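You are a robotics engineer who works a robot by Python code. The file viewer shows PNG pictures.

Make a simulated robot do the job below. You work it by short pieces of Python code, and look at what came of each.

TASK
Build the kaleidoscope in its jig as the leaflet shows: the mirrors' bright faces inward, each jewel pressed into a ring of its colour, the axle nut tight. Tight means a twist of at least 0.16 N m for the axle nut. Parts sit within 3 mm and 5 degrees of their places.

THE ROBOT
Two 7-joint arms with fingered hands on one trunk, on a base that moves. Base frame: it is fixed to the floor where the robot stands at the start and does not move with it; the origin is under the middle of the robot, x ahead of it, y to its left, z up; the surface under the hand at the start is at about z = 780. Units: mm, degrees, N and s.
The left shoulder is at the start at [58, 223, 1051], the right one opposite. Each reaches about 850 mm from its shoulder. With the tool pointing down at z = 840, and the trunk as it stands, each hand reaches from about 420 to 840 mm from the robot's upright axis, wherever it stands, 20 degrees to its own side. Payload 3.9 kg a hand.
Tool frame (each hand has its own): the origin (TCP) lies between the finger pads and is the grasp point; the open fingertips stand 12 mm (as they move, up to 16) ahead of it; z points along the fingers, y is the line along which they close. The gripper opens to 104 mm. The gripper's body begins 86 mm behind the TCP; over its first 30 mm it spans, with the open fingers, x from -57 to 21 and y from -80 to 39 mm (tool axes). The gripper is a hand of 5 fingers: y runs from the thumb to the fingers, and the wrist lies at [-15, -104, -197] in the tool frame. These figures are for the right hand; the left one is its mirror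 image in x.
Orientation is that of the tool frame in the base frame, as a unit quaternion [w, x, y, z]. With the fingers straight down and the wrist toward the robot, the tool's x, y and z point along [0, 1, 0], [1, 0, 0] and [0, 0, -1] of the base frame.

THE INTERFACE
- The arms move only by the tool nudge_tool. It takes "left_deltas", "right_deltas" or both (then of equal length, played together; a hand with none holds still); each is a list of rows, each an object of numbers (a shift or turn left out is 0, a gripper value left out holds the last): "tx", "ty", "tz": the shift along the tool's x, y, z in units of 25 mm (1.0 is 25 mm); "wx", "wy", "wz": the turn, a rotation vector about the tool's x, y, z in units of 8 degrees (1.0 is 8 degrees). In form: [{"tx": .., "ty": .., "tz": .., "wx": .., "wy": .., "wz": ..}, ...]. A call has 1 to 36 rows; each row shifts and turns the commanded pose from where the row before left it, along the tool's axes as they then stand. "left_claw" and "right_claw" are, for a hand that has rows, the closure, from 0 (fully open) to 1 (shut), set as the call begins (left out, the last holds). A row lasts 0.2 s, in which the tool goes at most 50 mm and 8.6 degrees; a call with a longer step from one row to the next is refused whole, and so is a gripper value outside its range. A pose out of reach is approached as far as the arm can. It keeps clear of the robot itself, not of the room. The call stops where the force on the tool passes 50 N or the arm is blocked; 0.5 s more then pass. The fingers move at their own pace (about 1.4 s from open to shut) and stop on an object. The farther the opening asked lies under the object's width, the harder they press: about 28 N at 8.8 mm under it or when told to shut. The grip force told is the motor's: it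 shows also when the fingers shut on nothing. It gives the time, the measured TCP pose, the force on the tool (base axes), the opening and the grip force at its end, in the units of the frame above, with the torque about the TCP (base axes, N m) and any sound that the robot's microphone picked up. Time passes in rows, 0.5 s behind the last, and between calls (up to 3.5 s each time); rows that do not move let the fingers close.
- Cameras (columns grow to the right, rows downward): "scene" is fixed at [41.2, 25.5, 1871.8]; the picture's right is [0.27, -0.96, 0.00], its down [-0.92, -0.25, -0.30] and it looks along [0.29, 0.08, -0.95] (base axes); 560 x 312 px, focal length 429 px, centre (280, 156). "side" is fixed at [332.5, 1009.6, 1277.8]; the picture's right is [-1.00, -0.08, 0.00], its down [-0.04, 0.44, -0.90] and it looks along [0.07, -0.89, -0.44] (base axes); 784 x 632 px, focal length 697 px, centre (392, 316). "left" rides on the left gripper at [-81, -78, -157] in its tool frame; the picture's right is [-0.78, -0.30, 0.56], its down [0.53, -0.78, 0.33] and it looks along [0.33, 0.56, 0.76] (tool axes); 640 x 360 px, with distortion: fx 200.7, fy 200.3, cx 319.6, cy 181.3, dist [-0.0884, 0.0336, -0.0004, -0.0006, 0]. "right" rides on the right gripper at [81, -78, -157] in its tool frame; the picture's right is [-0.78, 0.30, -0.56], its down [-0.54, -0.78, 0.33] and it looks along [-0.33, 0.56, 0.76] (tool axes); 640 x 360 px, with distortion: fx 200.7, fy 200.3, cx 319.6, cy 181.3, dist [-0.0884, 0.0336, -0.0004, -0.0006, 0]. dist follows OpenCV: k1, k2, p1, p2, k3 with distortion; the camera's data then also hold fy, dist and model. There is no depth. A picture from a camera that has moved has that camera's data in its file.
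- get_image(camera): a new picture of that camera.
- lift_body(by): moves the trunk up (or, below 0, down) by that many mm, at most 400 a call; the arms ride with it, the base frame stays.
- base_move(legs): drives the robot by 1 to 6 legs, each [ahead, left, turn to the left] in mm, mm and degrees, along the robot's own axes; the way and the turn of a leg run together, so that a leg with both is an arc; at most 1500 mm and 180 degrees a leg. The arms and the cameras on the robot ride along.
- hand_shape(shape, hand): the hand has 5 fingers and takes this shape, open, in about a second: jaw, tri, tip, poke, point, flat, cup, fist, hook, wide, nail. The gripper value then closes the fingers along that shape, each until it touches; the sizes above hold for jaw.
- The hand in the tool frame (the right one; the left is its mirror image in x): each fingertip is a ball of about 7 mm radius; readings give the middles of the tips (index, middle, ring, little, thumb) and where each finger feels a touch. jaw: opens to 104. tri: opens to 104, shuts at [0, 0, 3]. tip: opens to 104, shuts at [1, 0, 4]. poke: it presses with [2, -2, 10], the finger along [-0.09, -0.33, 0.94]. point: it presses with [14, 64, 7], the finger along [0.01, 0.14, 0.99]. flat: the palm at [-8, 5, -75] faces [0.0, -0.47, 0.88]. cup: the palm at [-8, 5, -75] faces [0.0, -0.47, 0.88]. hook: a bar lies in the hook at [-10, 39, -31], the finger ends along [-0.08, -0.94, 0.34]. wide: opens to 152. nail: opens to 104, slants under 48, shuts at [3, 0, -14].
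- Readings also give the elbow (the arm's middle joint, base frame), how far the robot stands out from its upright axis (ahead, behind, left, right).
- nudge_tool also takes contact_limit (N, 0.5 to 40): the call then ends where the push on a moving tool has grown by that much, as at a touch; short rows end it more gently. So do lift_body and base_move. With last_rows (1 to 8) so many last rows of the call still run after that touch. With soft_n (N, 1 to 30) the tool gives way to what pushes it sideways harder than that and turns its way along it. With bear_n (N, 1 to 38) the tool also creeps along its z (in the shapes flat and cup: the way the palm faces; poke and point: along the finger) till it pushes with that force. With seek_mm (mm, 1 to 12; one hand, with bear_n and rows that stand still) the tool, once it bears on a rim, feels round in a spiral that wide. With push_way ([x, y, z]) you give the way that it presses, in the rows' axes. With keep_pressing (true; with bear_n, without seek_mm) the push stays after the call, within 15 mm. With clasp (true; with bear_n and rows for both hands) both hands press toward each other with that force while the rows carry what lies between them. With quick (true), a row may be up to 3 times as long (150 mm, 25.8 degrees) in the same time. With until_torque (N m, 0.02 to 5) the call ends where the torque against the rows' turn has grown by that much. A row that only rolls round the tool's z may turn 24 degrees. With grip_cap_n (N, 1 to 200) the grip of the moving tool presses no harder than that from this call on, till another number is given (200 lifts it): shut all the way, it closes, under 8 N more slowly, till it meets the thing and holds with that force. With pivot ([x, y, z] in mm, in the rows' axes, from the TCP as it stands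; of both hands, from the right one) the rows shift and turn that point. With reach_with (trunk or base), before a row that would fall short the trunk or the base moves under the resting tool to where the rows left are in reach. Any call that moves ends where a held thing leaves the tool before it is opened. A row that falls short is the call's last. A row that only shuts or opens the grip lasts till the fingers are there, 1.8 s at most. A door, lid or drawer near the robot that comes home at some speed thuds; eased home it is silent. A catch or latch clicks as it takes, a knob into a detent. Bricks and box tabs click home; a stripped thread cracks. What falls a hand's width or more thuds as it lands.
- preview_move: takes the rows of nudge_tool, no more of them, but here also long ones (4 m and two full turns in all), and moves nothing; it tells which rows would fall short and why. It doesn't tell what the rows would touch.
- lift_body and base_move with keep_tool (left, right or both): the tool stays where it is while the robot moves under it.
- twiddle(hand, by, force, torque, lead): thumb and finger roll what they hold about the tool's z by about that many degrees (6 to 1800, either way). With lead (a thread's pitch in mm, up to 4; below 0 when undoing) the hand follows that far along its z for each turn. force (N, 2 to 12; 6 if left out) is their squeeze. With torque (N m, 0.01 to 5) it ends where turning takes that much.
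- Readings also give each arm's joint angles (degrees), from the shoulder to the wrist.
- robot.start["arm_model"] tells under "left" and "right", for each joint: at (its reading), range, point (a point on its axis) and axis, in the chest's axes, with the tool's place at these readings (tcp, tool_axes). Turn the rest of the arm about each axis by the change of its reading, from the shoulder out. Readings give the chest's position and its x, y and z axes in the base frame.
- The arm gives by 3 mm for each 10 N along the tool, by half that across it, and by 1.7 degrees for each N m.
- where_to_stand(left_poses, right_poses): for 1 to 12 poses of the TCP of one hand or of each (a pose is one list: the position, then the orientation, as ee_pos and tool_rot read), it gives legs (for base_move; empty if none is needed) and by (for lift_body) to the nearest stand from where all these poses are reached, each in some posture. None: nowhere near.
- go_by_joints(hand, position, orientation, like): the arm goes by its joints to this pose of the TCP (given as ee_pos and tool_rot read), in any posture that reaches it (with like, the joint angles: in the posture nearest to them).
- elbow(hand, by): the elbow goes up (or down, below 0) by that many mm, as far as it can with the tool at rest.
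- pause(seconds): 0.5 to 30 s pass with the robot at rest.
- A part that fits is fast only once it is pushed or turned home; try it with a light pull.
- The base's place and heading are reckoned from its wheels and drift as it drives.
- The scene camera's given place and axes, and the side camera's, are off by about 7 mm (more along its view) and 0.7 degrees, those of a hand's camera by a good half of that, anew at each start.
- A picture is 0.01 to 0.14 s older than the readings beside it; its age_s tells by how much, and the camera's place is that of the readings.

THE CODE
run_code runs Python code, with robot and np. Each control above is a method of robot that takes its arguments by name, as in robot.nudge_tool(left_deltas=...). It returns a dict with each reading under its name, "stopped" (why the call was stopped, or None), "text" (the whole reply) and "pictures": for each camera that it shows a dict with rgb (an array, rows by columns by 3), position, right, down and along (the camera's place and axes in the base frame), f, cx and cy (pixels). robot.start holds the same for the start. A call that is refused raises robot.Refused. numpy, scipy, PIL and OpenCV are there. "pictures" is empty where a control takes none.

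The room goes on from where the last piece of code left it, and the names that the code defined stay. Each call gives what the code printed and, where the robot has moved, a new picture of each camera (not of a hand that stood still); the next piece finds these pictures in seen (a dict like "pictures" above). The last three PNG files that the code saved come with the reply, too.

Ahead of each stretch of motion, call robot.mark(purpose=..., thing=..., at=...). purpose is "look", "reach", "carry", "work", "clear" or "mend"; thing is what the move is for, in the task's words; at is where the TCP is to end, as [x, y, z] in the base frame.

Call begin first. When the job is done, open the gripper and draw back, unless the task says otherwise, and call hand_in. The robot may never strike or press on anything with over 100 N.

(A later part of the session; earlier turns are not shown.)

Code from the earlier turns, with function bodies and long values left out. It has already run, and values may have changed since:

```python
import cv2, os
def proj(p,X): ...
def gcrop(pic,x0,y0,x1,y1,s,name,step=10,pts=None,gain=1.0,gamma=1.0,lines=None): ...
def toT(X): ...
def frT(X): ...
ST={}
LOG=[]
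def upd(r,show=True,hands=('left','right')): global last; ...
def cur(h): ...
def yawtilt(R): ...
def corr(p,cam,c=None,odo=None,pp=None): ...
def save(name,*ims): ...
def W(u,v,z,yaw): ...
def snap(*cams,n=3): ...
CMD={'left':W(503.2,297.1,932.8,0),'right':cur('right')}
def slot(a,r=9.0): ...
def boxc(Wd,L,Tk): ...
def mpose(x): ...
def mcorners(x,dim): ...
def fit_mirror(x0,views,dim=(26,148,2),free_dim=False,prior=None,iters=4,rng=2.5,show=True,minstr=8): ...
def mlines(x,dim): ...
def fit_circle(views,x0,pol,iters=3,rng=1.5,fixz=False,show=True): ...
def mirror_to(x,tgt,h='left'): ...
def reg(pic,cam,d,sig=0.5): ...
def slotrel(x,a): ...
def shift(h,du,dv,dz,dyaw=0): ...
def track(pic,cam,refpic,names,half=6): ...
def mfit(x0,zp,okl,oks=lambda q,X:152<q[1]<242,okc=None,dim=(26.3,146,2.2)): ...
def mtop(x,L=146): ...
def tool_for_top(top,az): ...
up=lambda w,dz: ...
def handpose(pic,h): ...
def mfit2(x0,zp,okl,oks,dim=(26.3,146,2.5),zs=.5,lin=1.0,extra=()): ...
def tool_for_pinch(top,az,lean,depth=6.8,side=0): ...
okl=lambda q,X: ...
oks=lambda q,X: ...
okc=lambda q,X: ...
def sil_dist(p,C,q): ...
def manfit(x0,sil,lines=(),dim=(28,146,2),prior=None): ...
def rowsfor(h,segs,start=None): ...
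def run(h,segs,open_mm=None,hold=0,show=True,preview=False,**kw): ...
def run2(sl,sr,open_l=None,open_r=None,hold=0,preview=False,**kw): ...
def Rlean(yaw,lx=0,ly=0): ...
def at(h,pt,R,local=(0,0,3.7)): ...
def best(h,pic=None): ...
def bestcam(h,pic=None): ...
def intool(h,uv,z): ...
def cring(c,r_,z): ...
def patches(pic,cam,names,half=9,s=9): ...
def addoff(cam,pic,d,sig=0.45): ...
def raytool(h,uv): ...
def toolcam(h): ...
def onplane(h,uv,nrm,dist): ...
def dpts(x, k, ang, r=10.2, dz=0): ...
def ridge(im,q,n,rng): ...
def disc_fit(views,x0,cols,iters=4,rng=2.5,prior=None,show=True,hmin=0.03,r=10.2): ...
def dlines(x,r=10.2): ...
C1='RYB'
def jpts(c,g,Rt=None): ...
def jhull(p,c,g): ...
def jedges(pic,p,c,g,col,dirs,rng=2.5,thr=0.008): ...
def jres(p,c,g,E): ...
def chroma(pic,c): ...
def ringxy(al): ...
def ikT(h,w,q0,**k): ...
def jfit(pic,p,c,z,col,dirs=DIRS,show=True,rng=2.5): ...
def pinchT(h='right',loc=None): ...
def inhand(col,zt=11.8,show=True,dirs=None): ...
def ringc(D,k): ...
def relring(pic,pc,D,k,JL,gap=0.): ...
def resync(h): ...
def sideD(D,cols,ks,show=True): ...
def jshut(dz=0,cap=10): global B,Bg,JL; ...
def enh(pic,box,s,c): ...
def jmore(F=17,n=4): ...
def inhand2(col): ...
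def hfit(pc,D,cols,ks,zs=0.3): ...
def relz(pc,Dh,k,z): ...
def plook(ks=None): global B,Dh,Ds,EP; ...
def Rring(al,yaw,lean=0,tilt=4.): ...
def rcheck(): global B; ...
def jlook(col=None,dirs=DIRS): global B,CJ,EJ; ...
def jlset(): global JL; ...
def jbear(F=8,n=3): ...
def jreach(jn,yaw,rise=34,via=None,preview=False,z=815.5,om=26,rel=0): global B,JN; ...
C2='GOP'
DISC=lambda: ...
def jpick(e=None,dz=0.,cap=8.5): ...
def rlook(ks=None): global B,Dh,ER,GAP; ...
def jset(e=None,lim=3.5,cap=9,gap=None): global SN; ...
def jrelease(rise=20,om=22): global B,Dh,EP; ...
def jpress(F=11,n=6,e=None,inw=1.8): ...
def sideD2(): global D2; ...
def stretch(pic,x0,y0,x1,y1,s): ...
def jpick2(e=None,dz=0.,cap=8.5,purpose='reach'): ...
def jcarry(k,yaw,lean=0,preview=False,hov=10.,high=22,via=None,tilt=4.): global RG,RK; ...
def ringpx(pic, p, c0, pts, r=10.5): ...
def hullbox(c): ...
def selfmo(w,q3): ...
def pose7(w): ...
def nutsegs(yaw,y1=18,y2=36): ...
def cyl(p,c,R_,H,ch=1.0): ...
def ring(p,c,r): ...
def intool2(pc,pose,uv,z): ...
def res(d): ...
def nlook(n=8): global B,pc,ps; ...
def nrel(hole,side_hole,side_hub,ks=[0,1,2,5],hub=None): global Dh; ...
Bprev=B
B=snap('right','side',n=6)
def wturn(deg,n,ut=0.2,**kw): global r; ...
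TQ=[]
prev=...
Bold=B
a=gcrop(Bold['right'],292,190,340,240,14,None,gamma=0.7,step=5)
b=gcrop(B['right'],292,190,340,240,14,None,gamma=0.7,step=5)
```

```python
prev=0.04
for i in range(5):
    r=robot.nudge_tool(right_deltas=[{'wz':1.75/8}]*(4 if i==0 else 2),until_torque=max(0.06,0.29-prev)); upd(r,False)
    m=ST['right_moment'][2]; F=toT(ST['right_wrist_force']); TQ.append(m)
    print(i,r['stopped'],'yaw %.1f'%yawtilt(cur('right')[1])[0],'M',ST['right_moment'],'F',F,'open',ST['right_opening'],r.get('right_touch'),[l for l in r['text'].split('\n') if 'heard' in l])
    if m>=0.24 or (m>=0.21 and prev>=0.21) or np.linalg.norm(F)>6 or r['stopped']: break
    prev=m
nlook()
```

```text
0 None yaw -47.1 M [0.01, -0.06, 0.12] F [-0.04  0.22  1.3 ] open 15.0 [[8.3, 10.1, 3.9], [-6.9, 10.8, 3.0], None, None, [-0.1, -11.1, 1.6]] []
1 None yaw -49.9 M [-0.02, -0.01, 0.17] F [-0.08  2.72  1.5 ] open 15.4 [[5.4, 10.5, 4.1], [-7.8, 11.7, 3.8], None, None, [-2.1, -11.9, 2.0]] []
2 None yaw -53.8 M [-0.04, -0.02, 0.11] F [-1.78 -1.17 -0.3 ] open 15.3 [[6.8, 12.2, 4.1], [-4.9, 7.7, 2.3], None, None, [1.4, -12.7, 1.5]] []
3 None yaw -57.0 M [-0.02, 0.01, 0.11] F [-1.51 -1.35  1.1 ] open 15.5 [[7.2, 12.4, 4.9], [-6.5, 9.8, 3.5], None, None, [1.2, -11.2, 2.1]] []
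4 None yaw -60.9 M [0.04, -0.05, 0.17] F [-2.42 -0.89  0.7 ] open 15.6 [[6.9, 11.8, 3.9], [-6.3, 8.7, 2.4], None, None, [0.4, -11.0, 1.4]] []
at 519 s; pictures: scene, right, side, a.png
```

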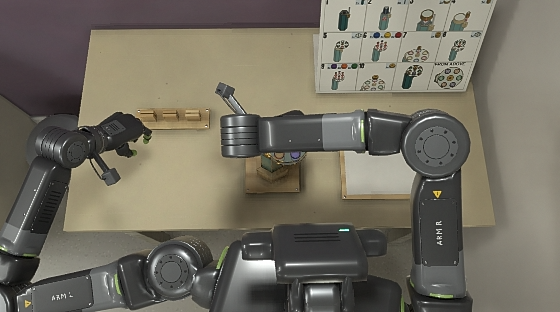

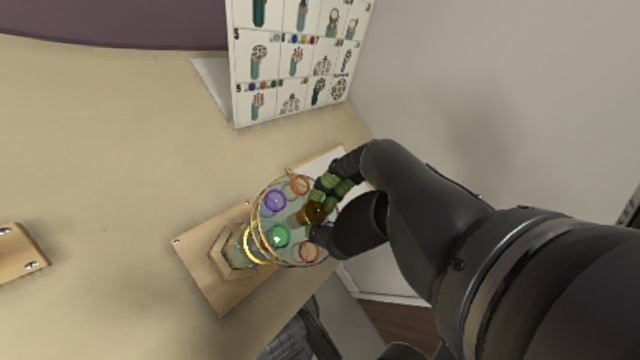

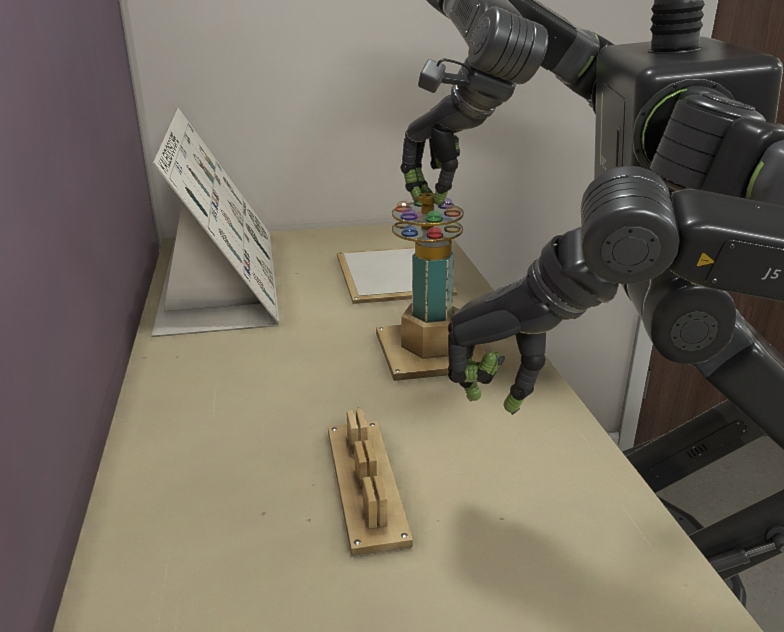

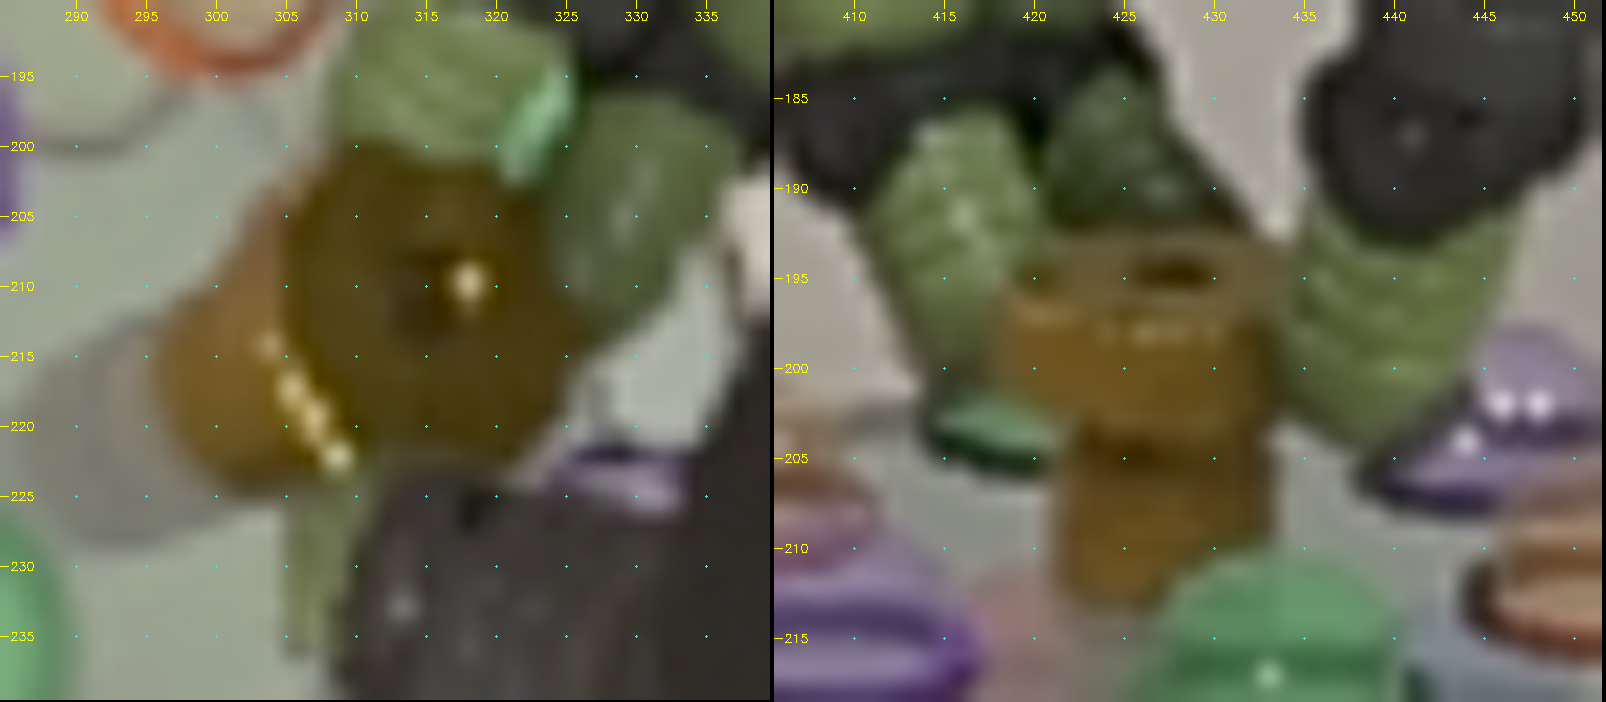

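```python
CMD['right']=cur('right'); c=CMD['right']
g=W(410,-190,1045,0)
robot.mark(purpose='clear',thing='axle nut',at=list(g[0]))
r=run('right',[([up(c,0.8)],dict(n=2,ease=False)),([up(c,8),up(c,26)],dict(n=3,ease=False))],open_mm=36)
if r['stopped'] is None:
    c=CMD['right']; segs=[([W(372,-45,1050,-45),g],dict(v=30,w=7.5,rounding=30))]
    run('right',segs,preview=True)
    r=run('right',segs,open_mm=104)
B=snap('right','side','scene',n=8); pc=corr(B['right'],'right'); ps=corr(B['side'],'side')
q=proj(pc,frT([363,-9,975]))[0]
save('a.png',gcrop(B['side'],385,180,475,260,9,None,gamma=0.7),gcrop(B['scene'],255,112,320,180,10,None,step=0))
save('b.png',gcrop(B['right'],q[0]-100,q[1]-80,q[0]+100,q[1]+90,6,None,step=0))
```

```text
t 521.2 stopped: None
  right T [ 359.68   -9.47 1029.  ] yaw -61.3 tilt [0.23 0.03] F [-0.07  0.12 -0.5 ] M [-0.02, 0.01, -0.04] open 37.5 grip 0.0
     q [129.1, -13.3, -93.2, 91.2, -78.8, 109.9, -35.7] elbowT [ 252. -227. 1271.]
  > right joints allow a turn about the tool's z of: [20.0, -130.0]
   err T [-1.76 -0.34 -0.4 ] rot [ 0.04 -0.11  0.4 ] rows 5
10 every row is in reach
t 523.6 stopped: None
  right T [ 410.08 -189.71 1044.5 ] yaw -0.1 tilt [-0.18 -0.14] F [-0.25 -1.28 -0.1 ] M [-0.03, 0.02, -0.02] open 97.4 grip 0.1
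     q [122.6, 34.5, -92.3, 116.9, -99.1, 77.8, -109.7] elbowT [ 170. -476. 1228.]
  > right joints allow a turn about the tool's z of: [320.0, -40.0]
   err T [ 0.08  0.29 -0.5 ] rot [ 0.18 -0.14  0.09] rows 10
at 532 s; pictures: scene, right, side, a.png, b.png
```

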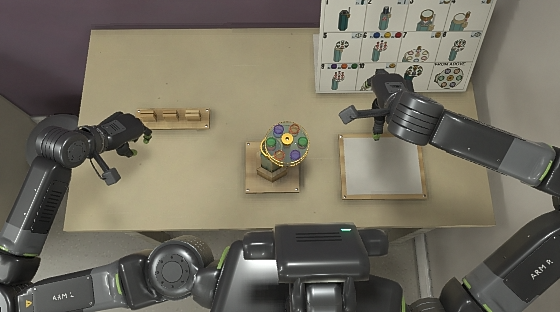

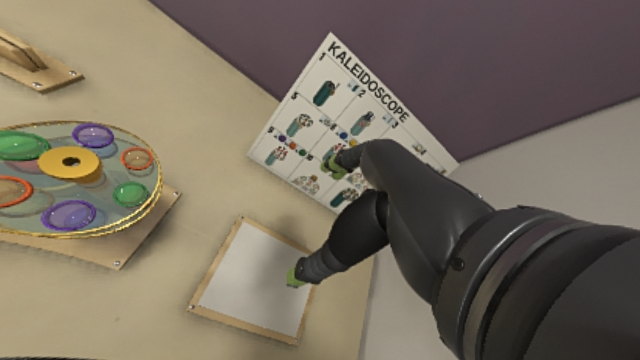

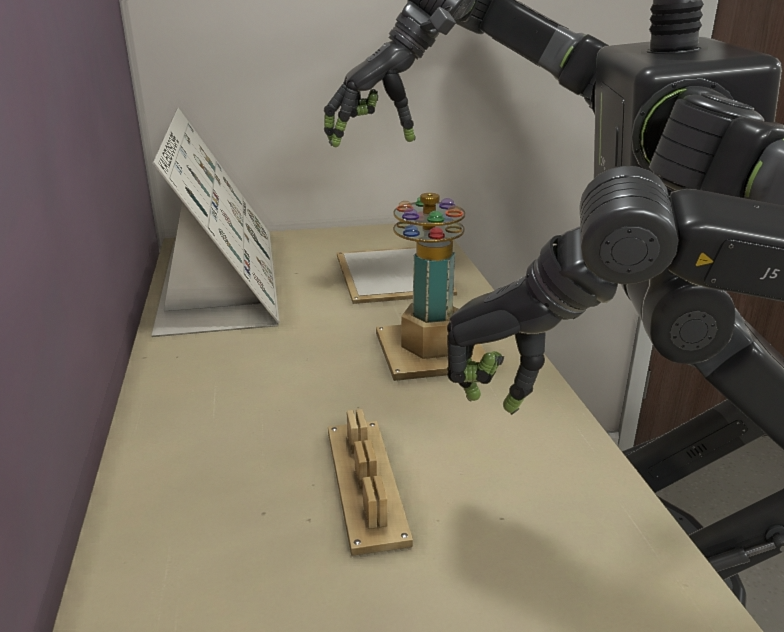

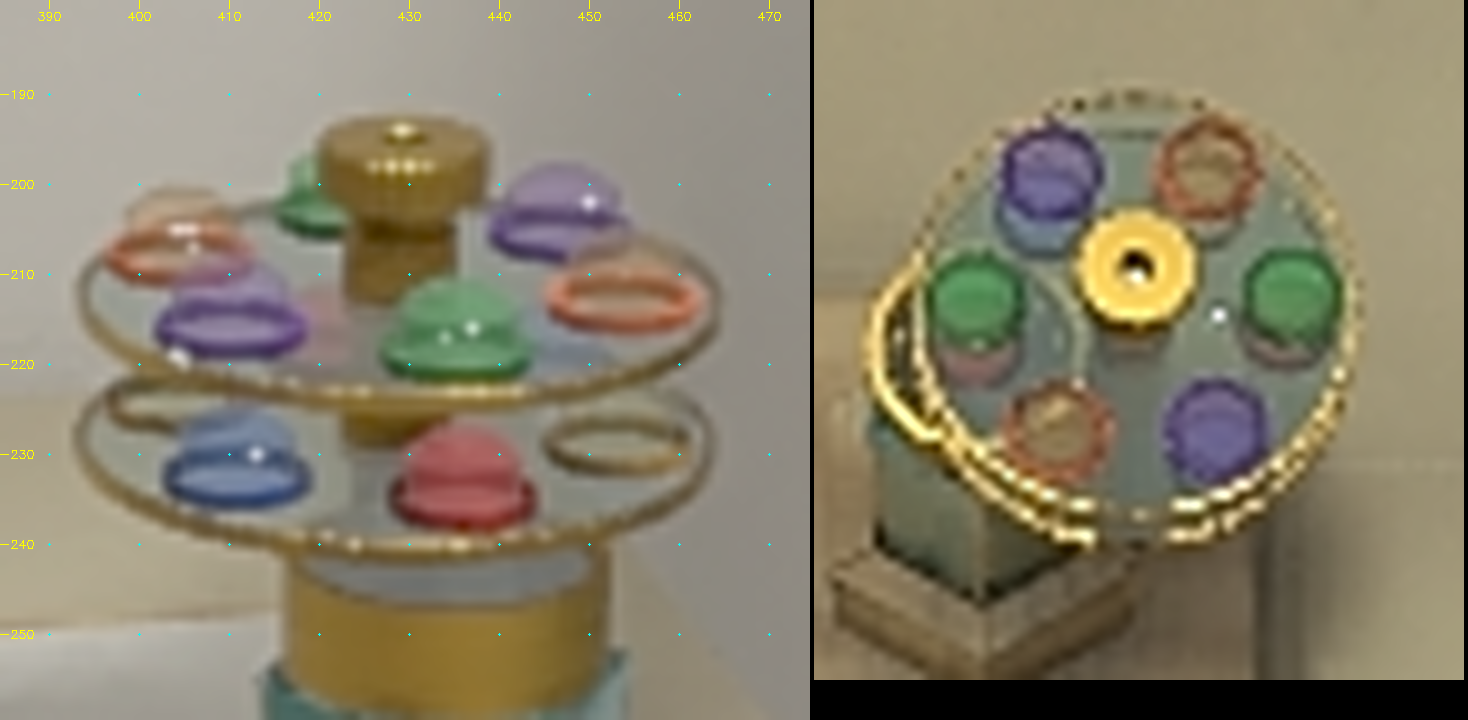

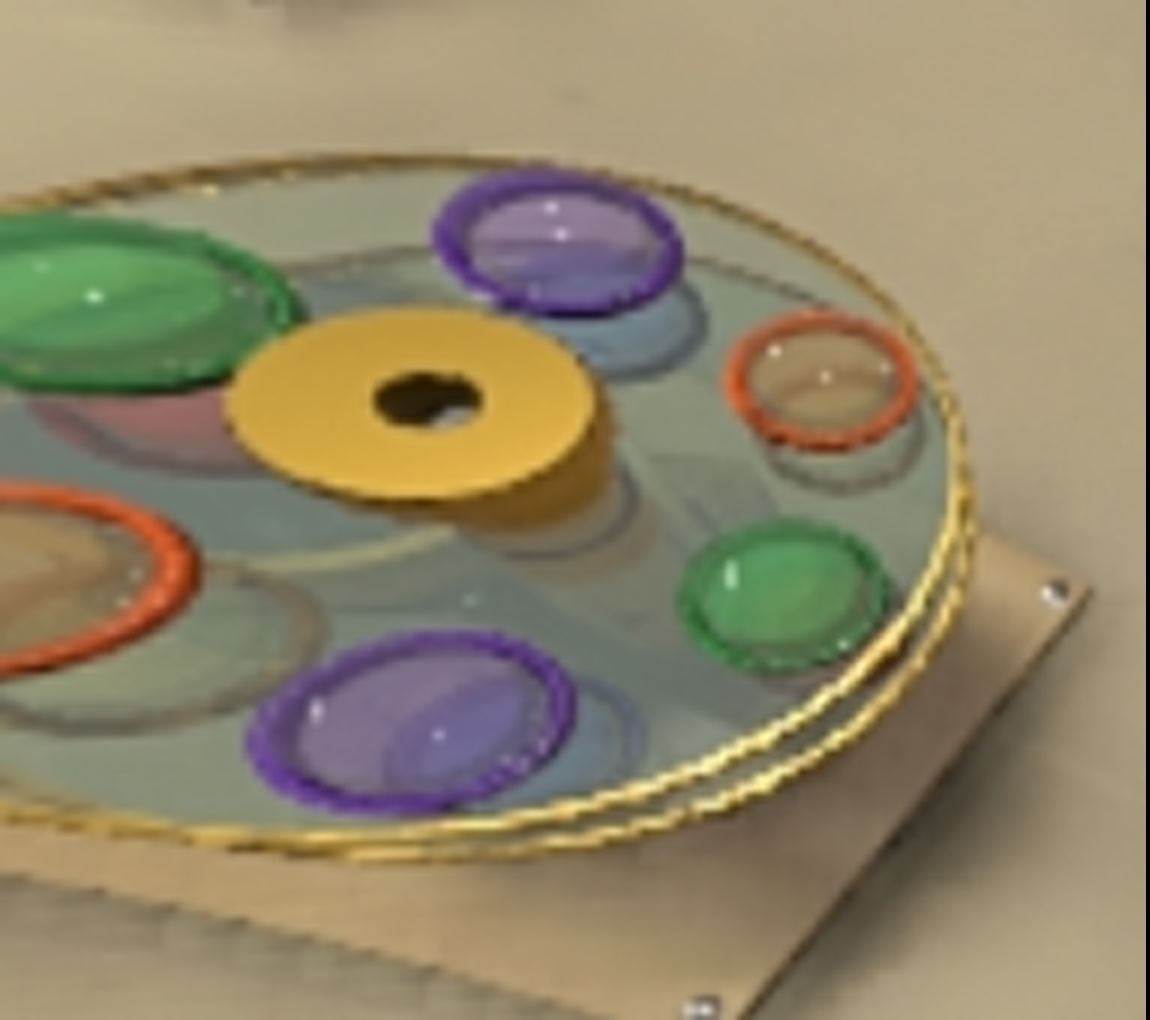

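```python
pz=corr(B['scene'],'scene')
x2=disc_fit([(B['side'],ps,range(6)),(B['scene'],pz,range(6))],[362.8,-9.3,981.3,90,0,0],C2,r=10.5,prior=[3,3,3,9,2,2])
try:
    x1=disc_fit([(B['side'],ps,[0,1,4,5])],[362.8,-9.3,958.1,91,0,0],C1,r=10.5,prior=[1,.3,2,9,1,1])
except Exception as e: print(e)
save('a.png',gcrop(B['side'],380,180,480,380,5,None,gamma=0.8,step=0),gcrop(Bprev['side'],380,180,480,380,5,None,gamma=0.8,step=0))
def stretch2(pic,x0,y0,x1,y1,s):
    c=pic['rgb'][y0:y1,x0:x1].astype(np.float32); g=c.mean(2,keepdims=True); c=g+(c-g)*2.0; c=np.clip((c-40)*1.6,0,255)
    return cv2.resize(c.astype(np.uint8),None,fx=s,fy=s,interpolation=cv2.INTER_CUBIC)
save('b.png',stretch2(B['side'],388,210,470,248,16))
l=robot.get_image(camera='left')['pictures']['left']; save('c.png',gcrop(l,0,0,640,360,2,None,step=0))
```

```text
disc [362.26  -8.62 981.65  89.76   0.51   0.1 ] [(1, 17), (2, 10), (4, 15), (5, 12), (1, 13), (4, 22)] rms 0.4495920282486707
disc [362.63  -9.31 958.39  90.35   0.5    0.64] [(0, 16), (1, 14), (4, 12), (5, 10)] rms 0.2546184986974819
at 534 s; pictures: a.png, b.png, c.png
```

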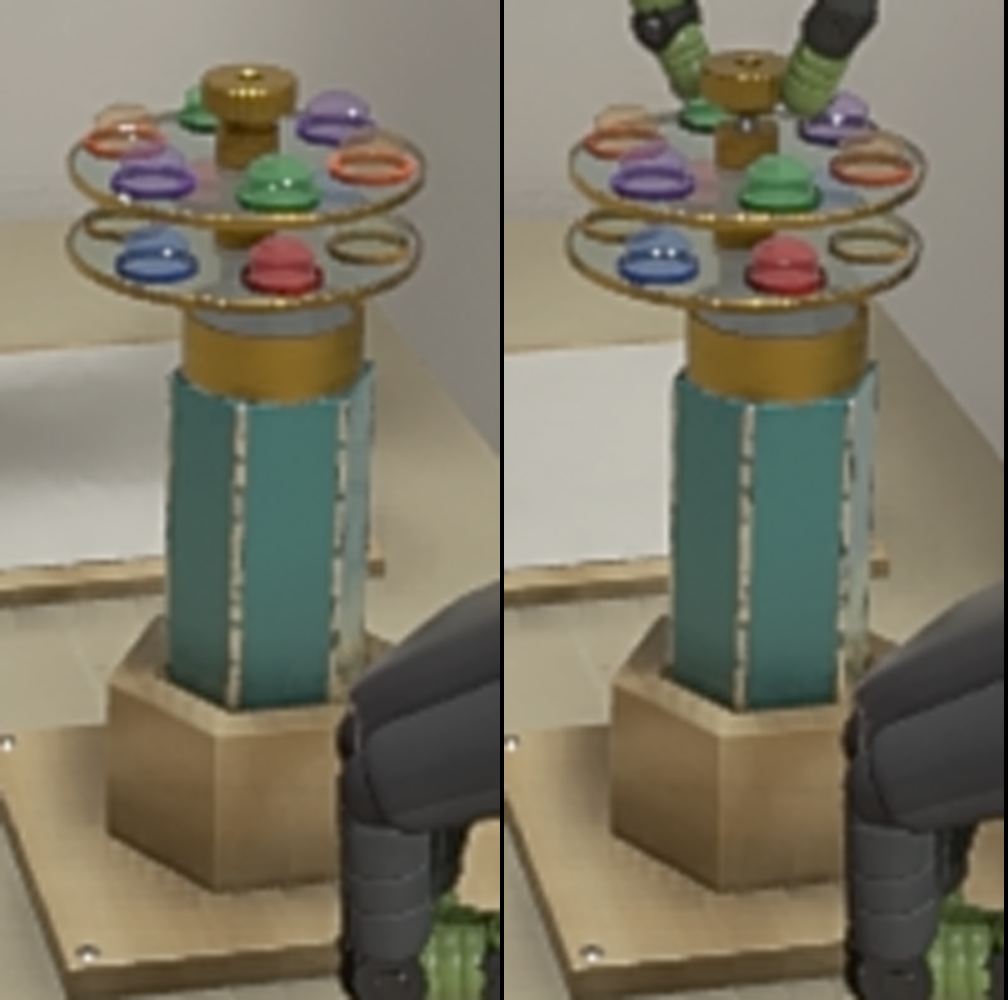

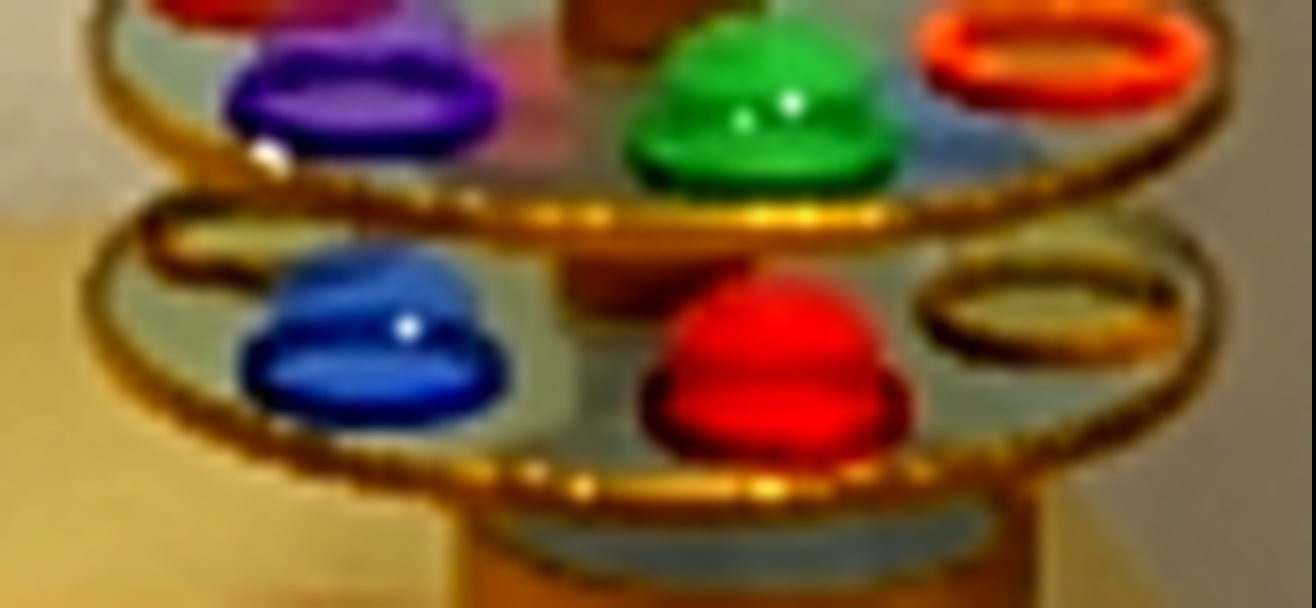

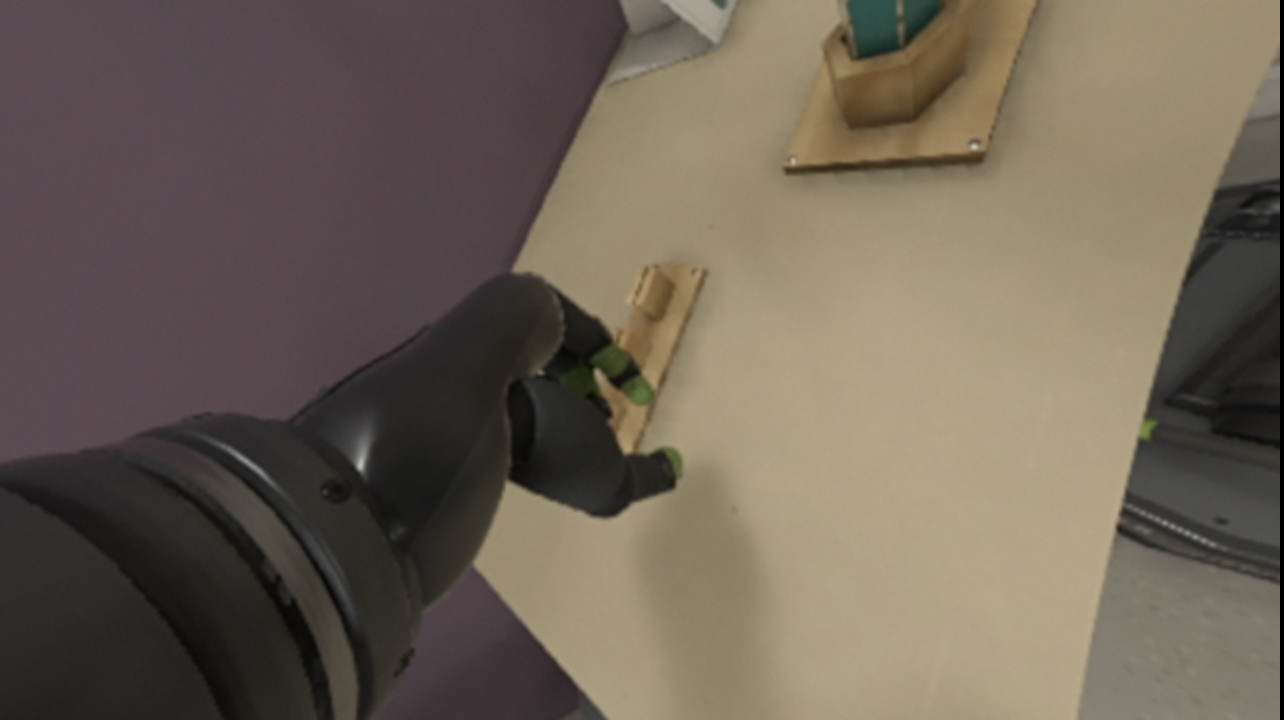

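Request:
hand_in()

```text
Handed in.
```

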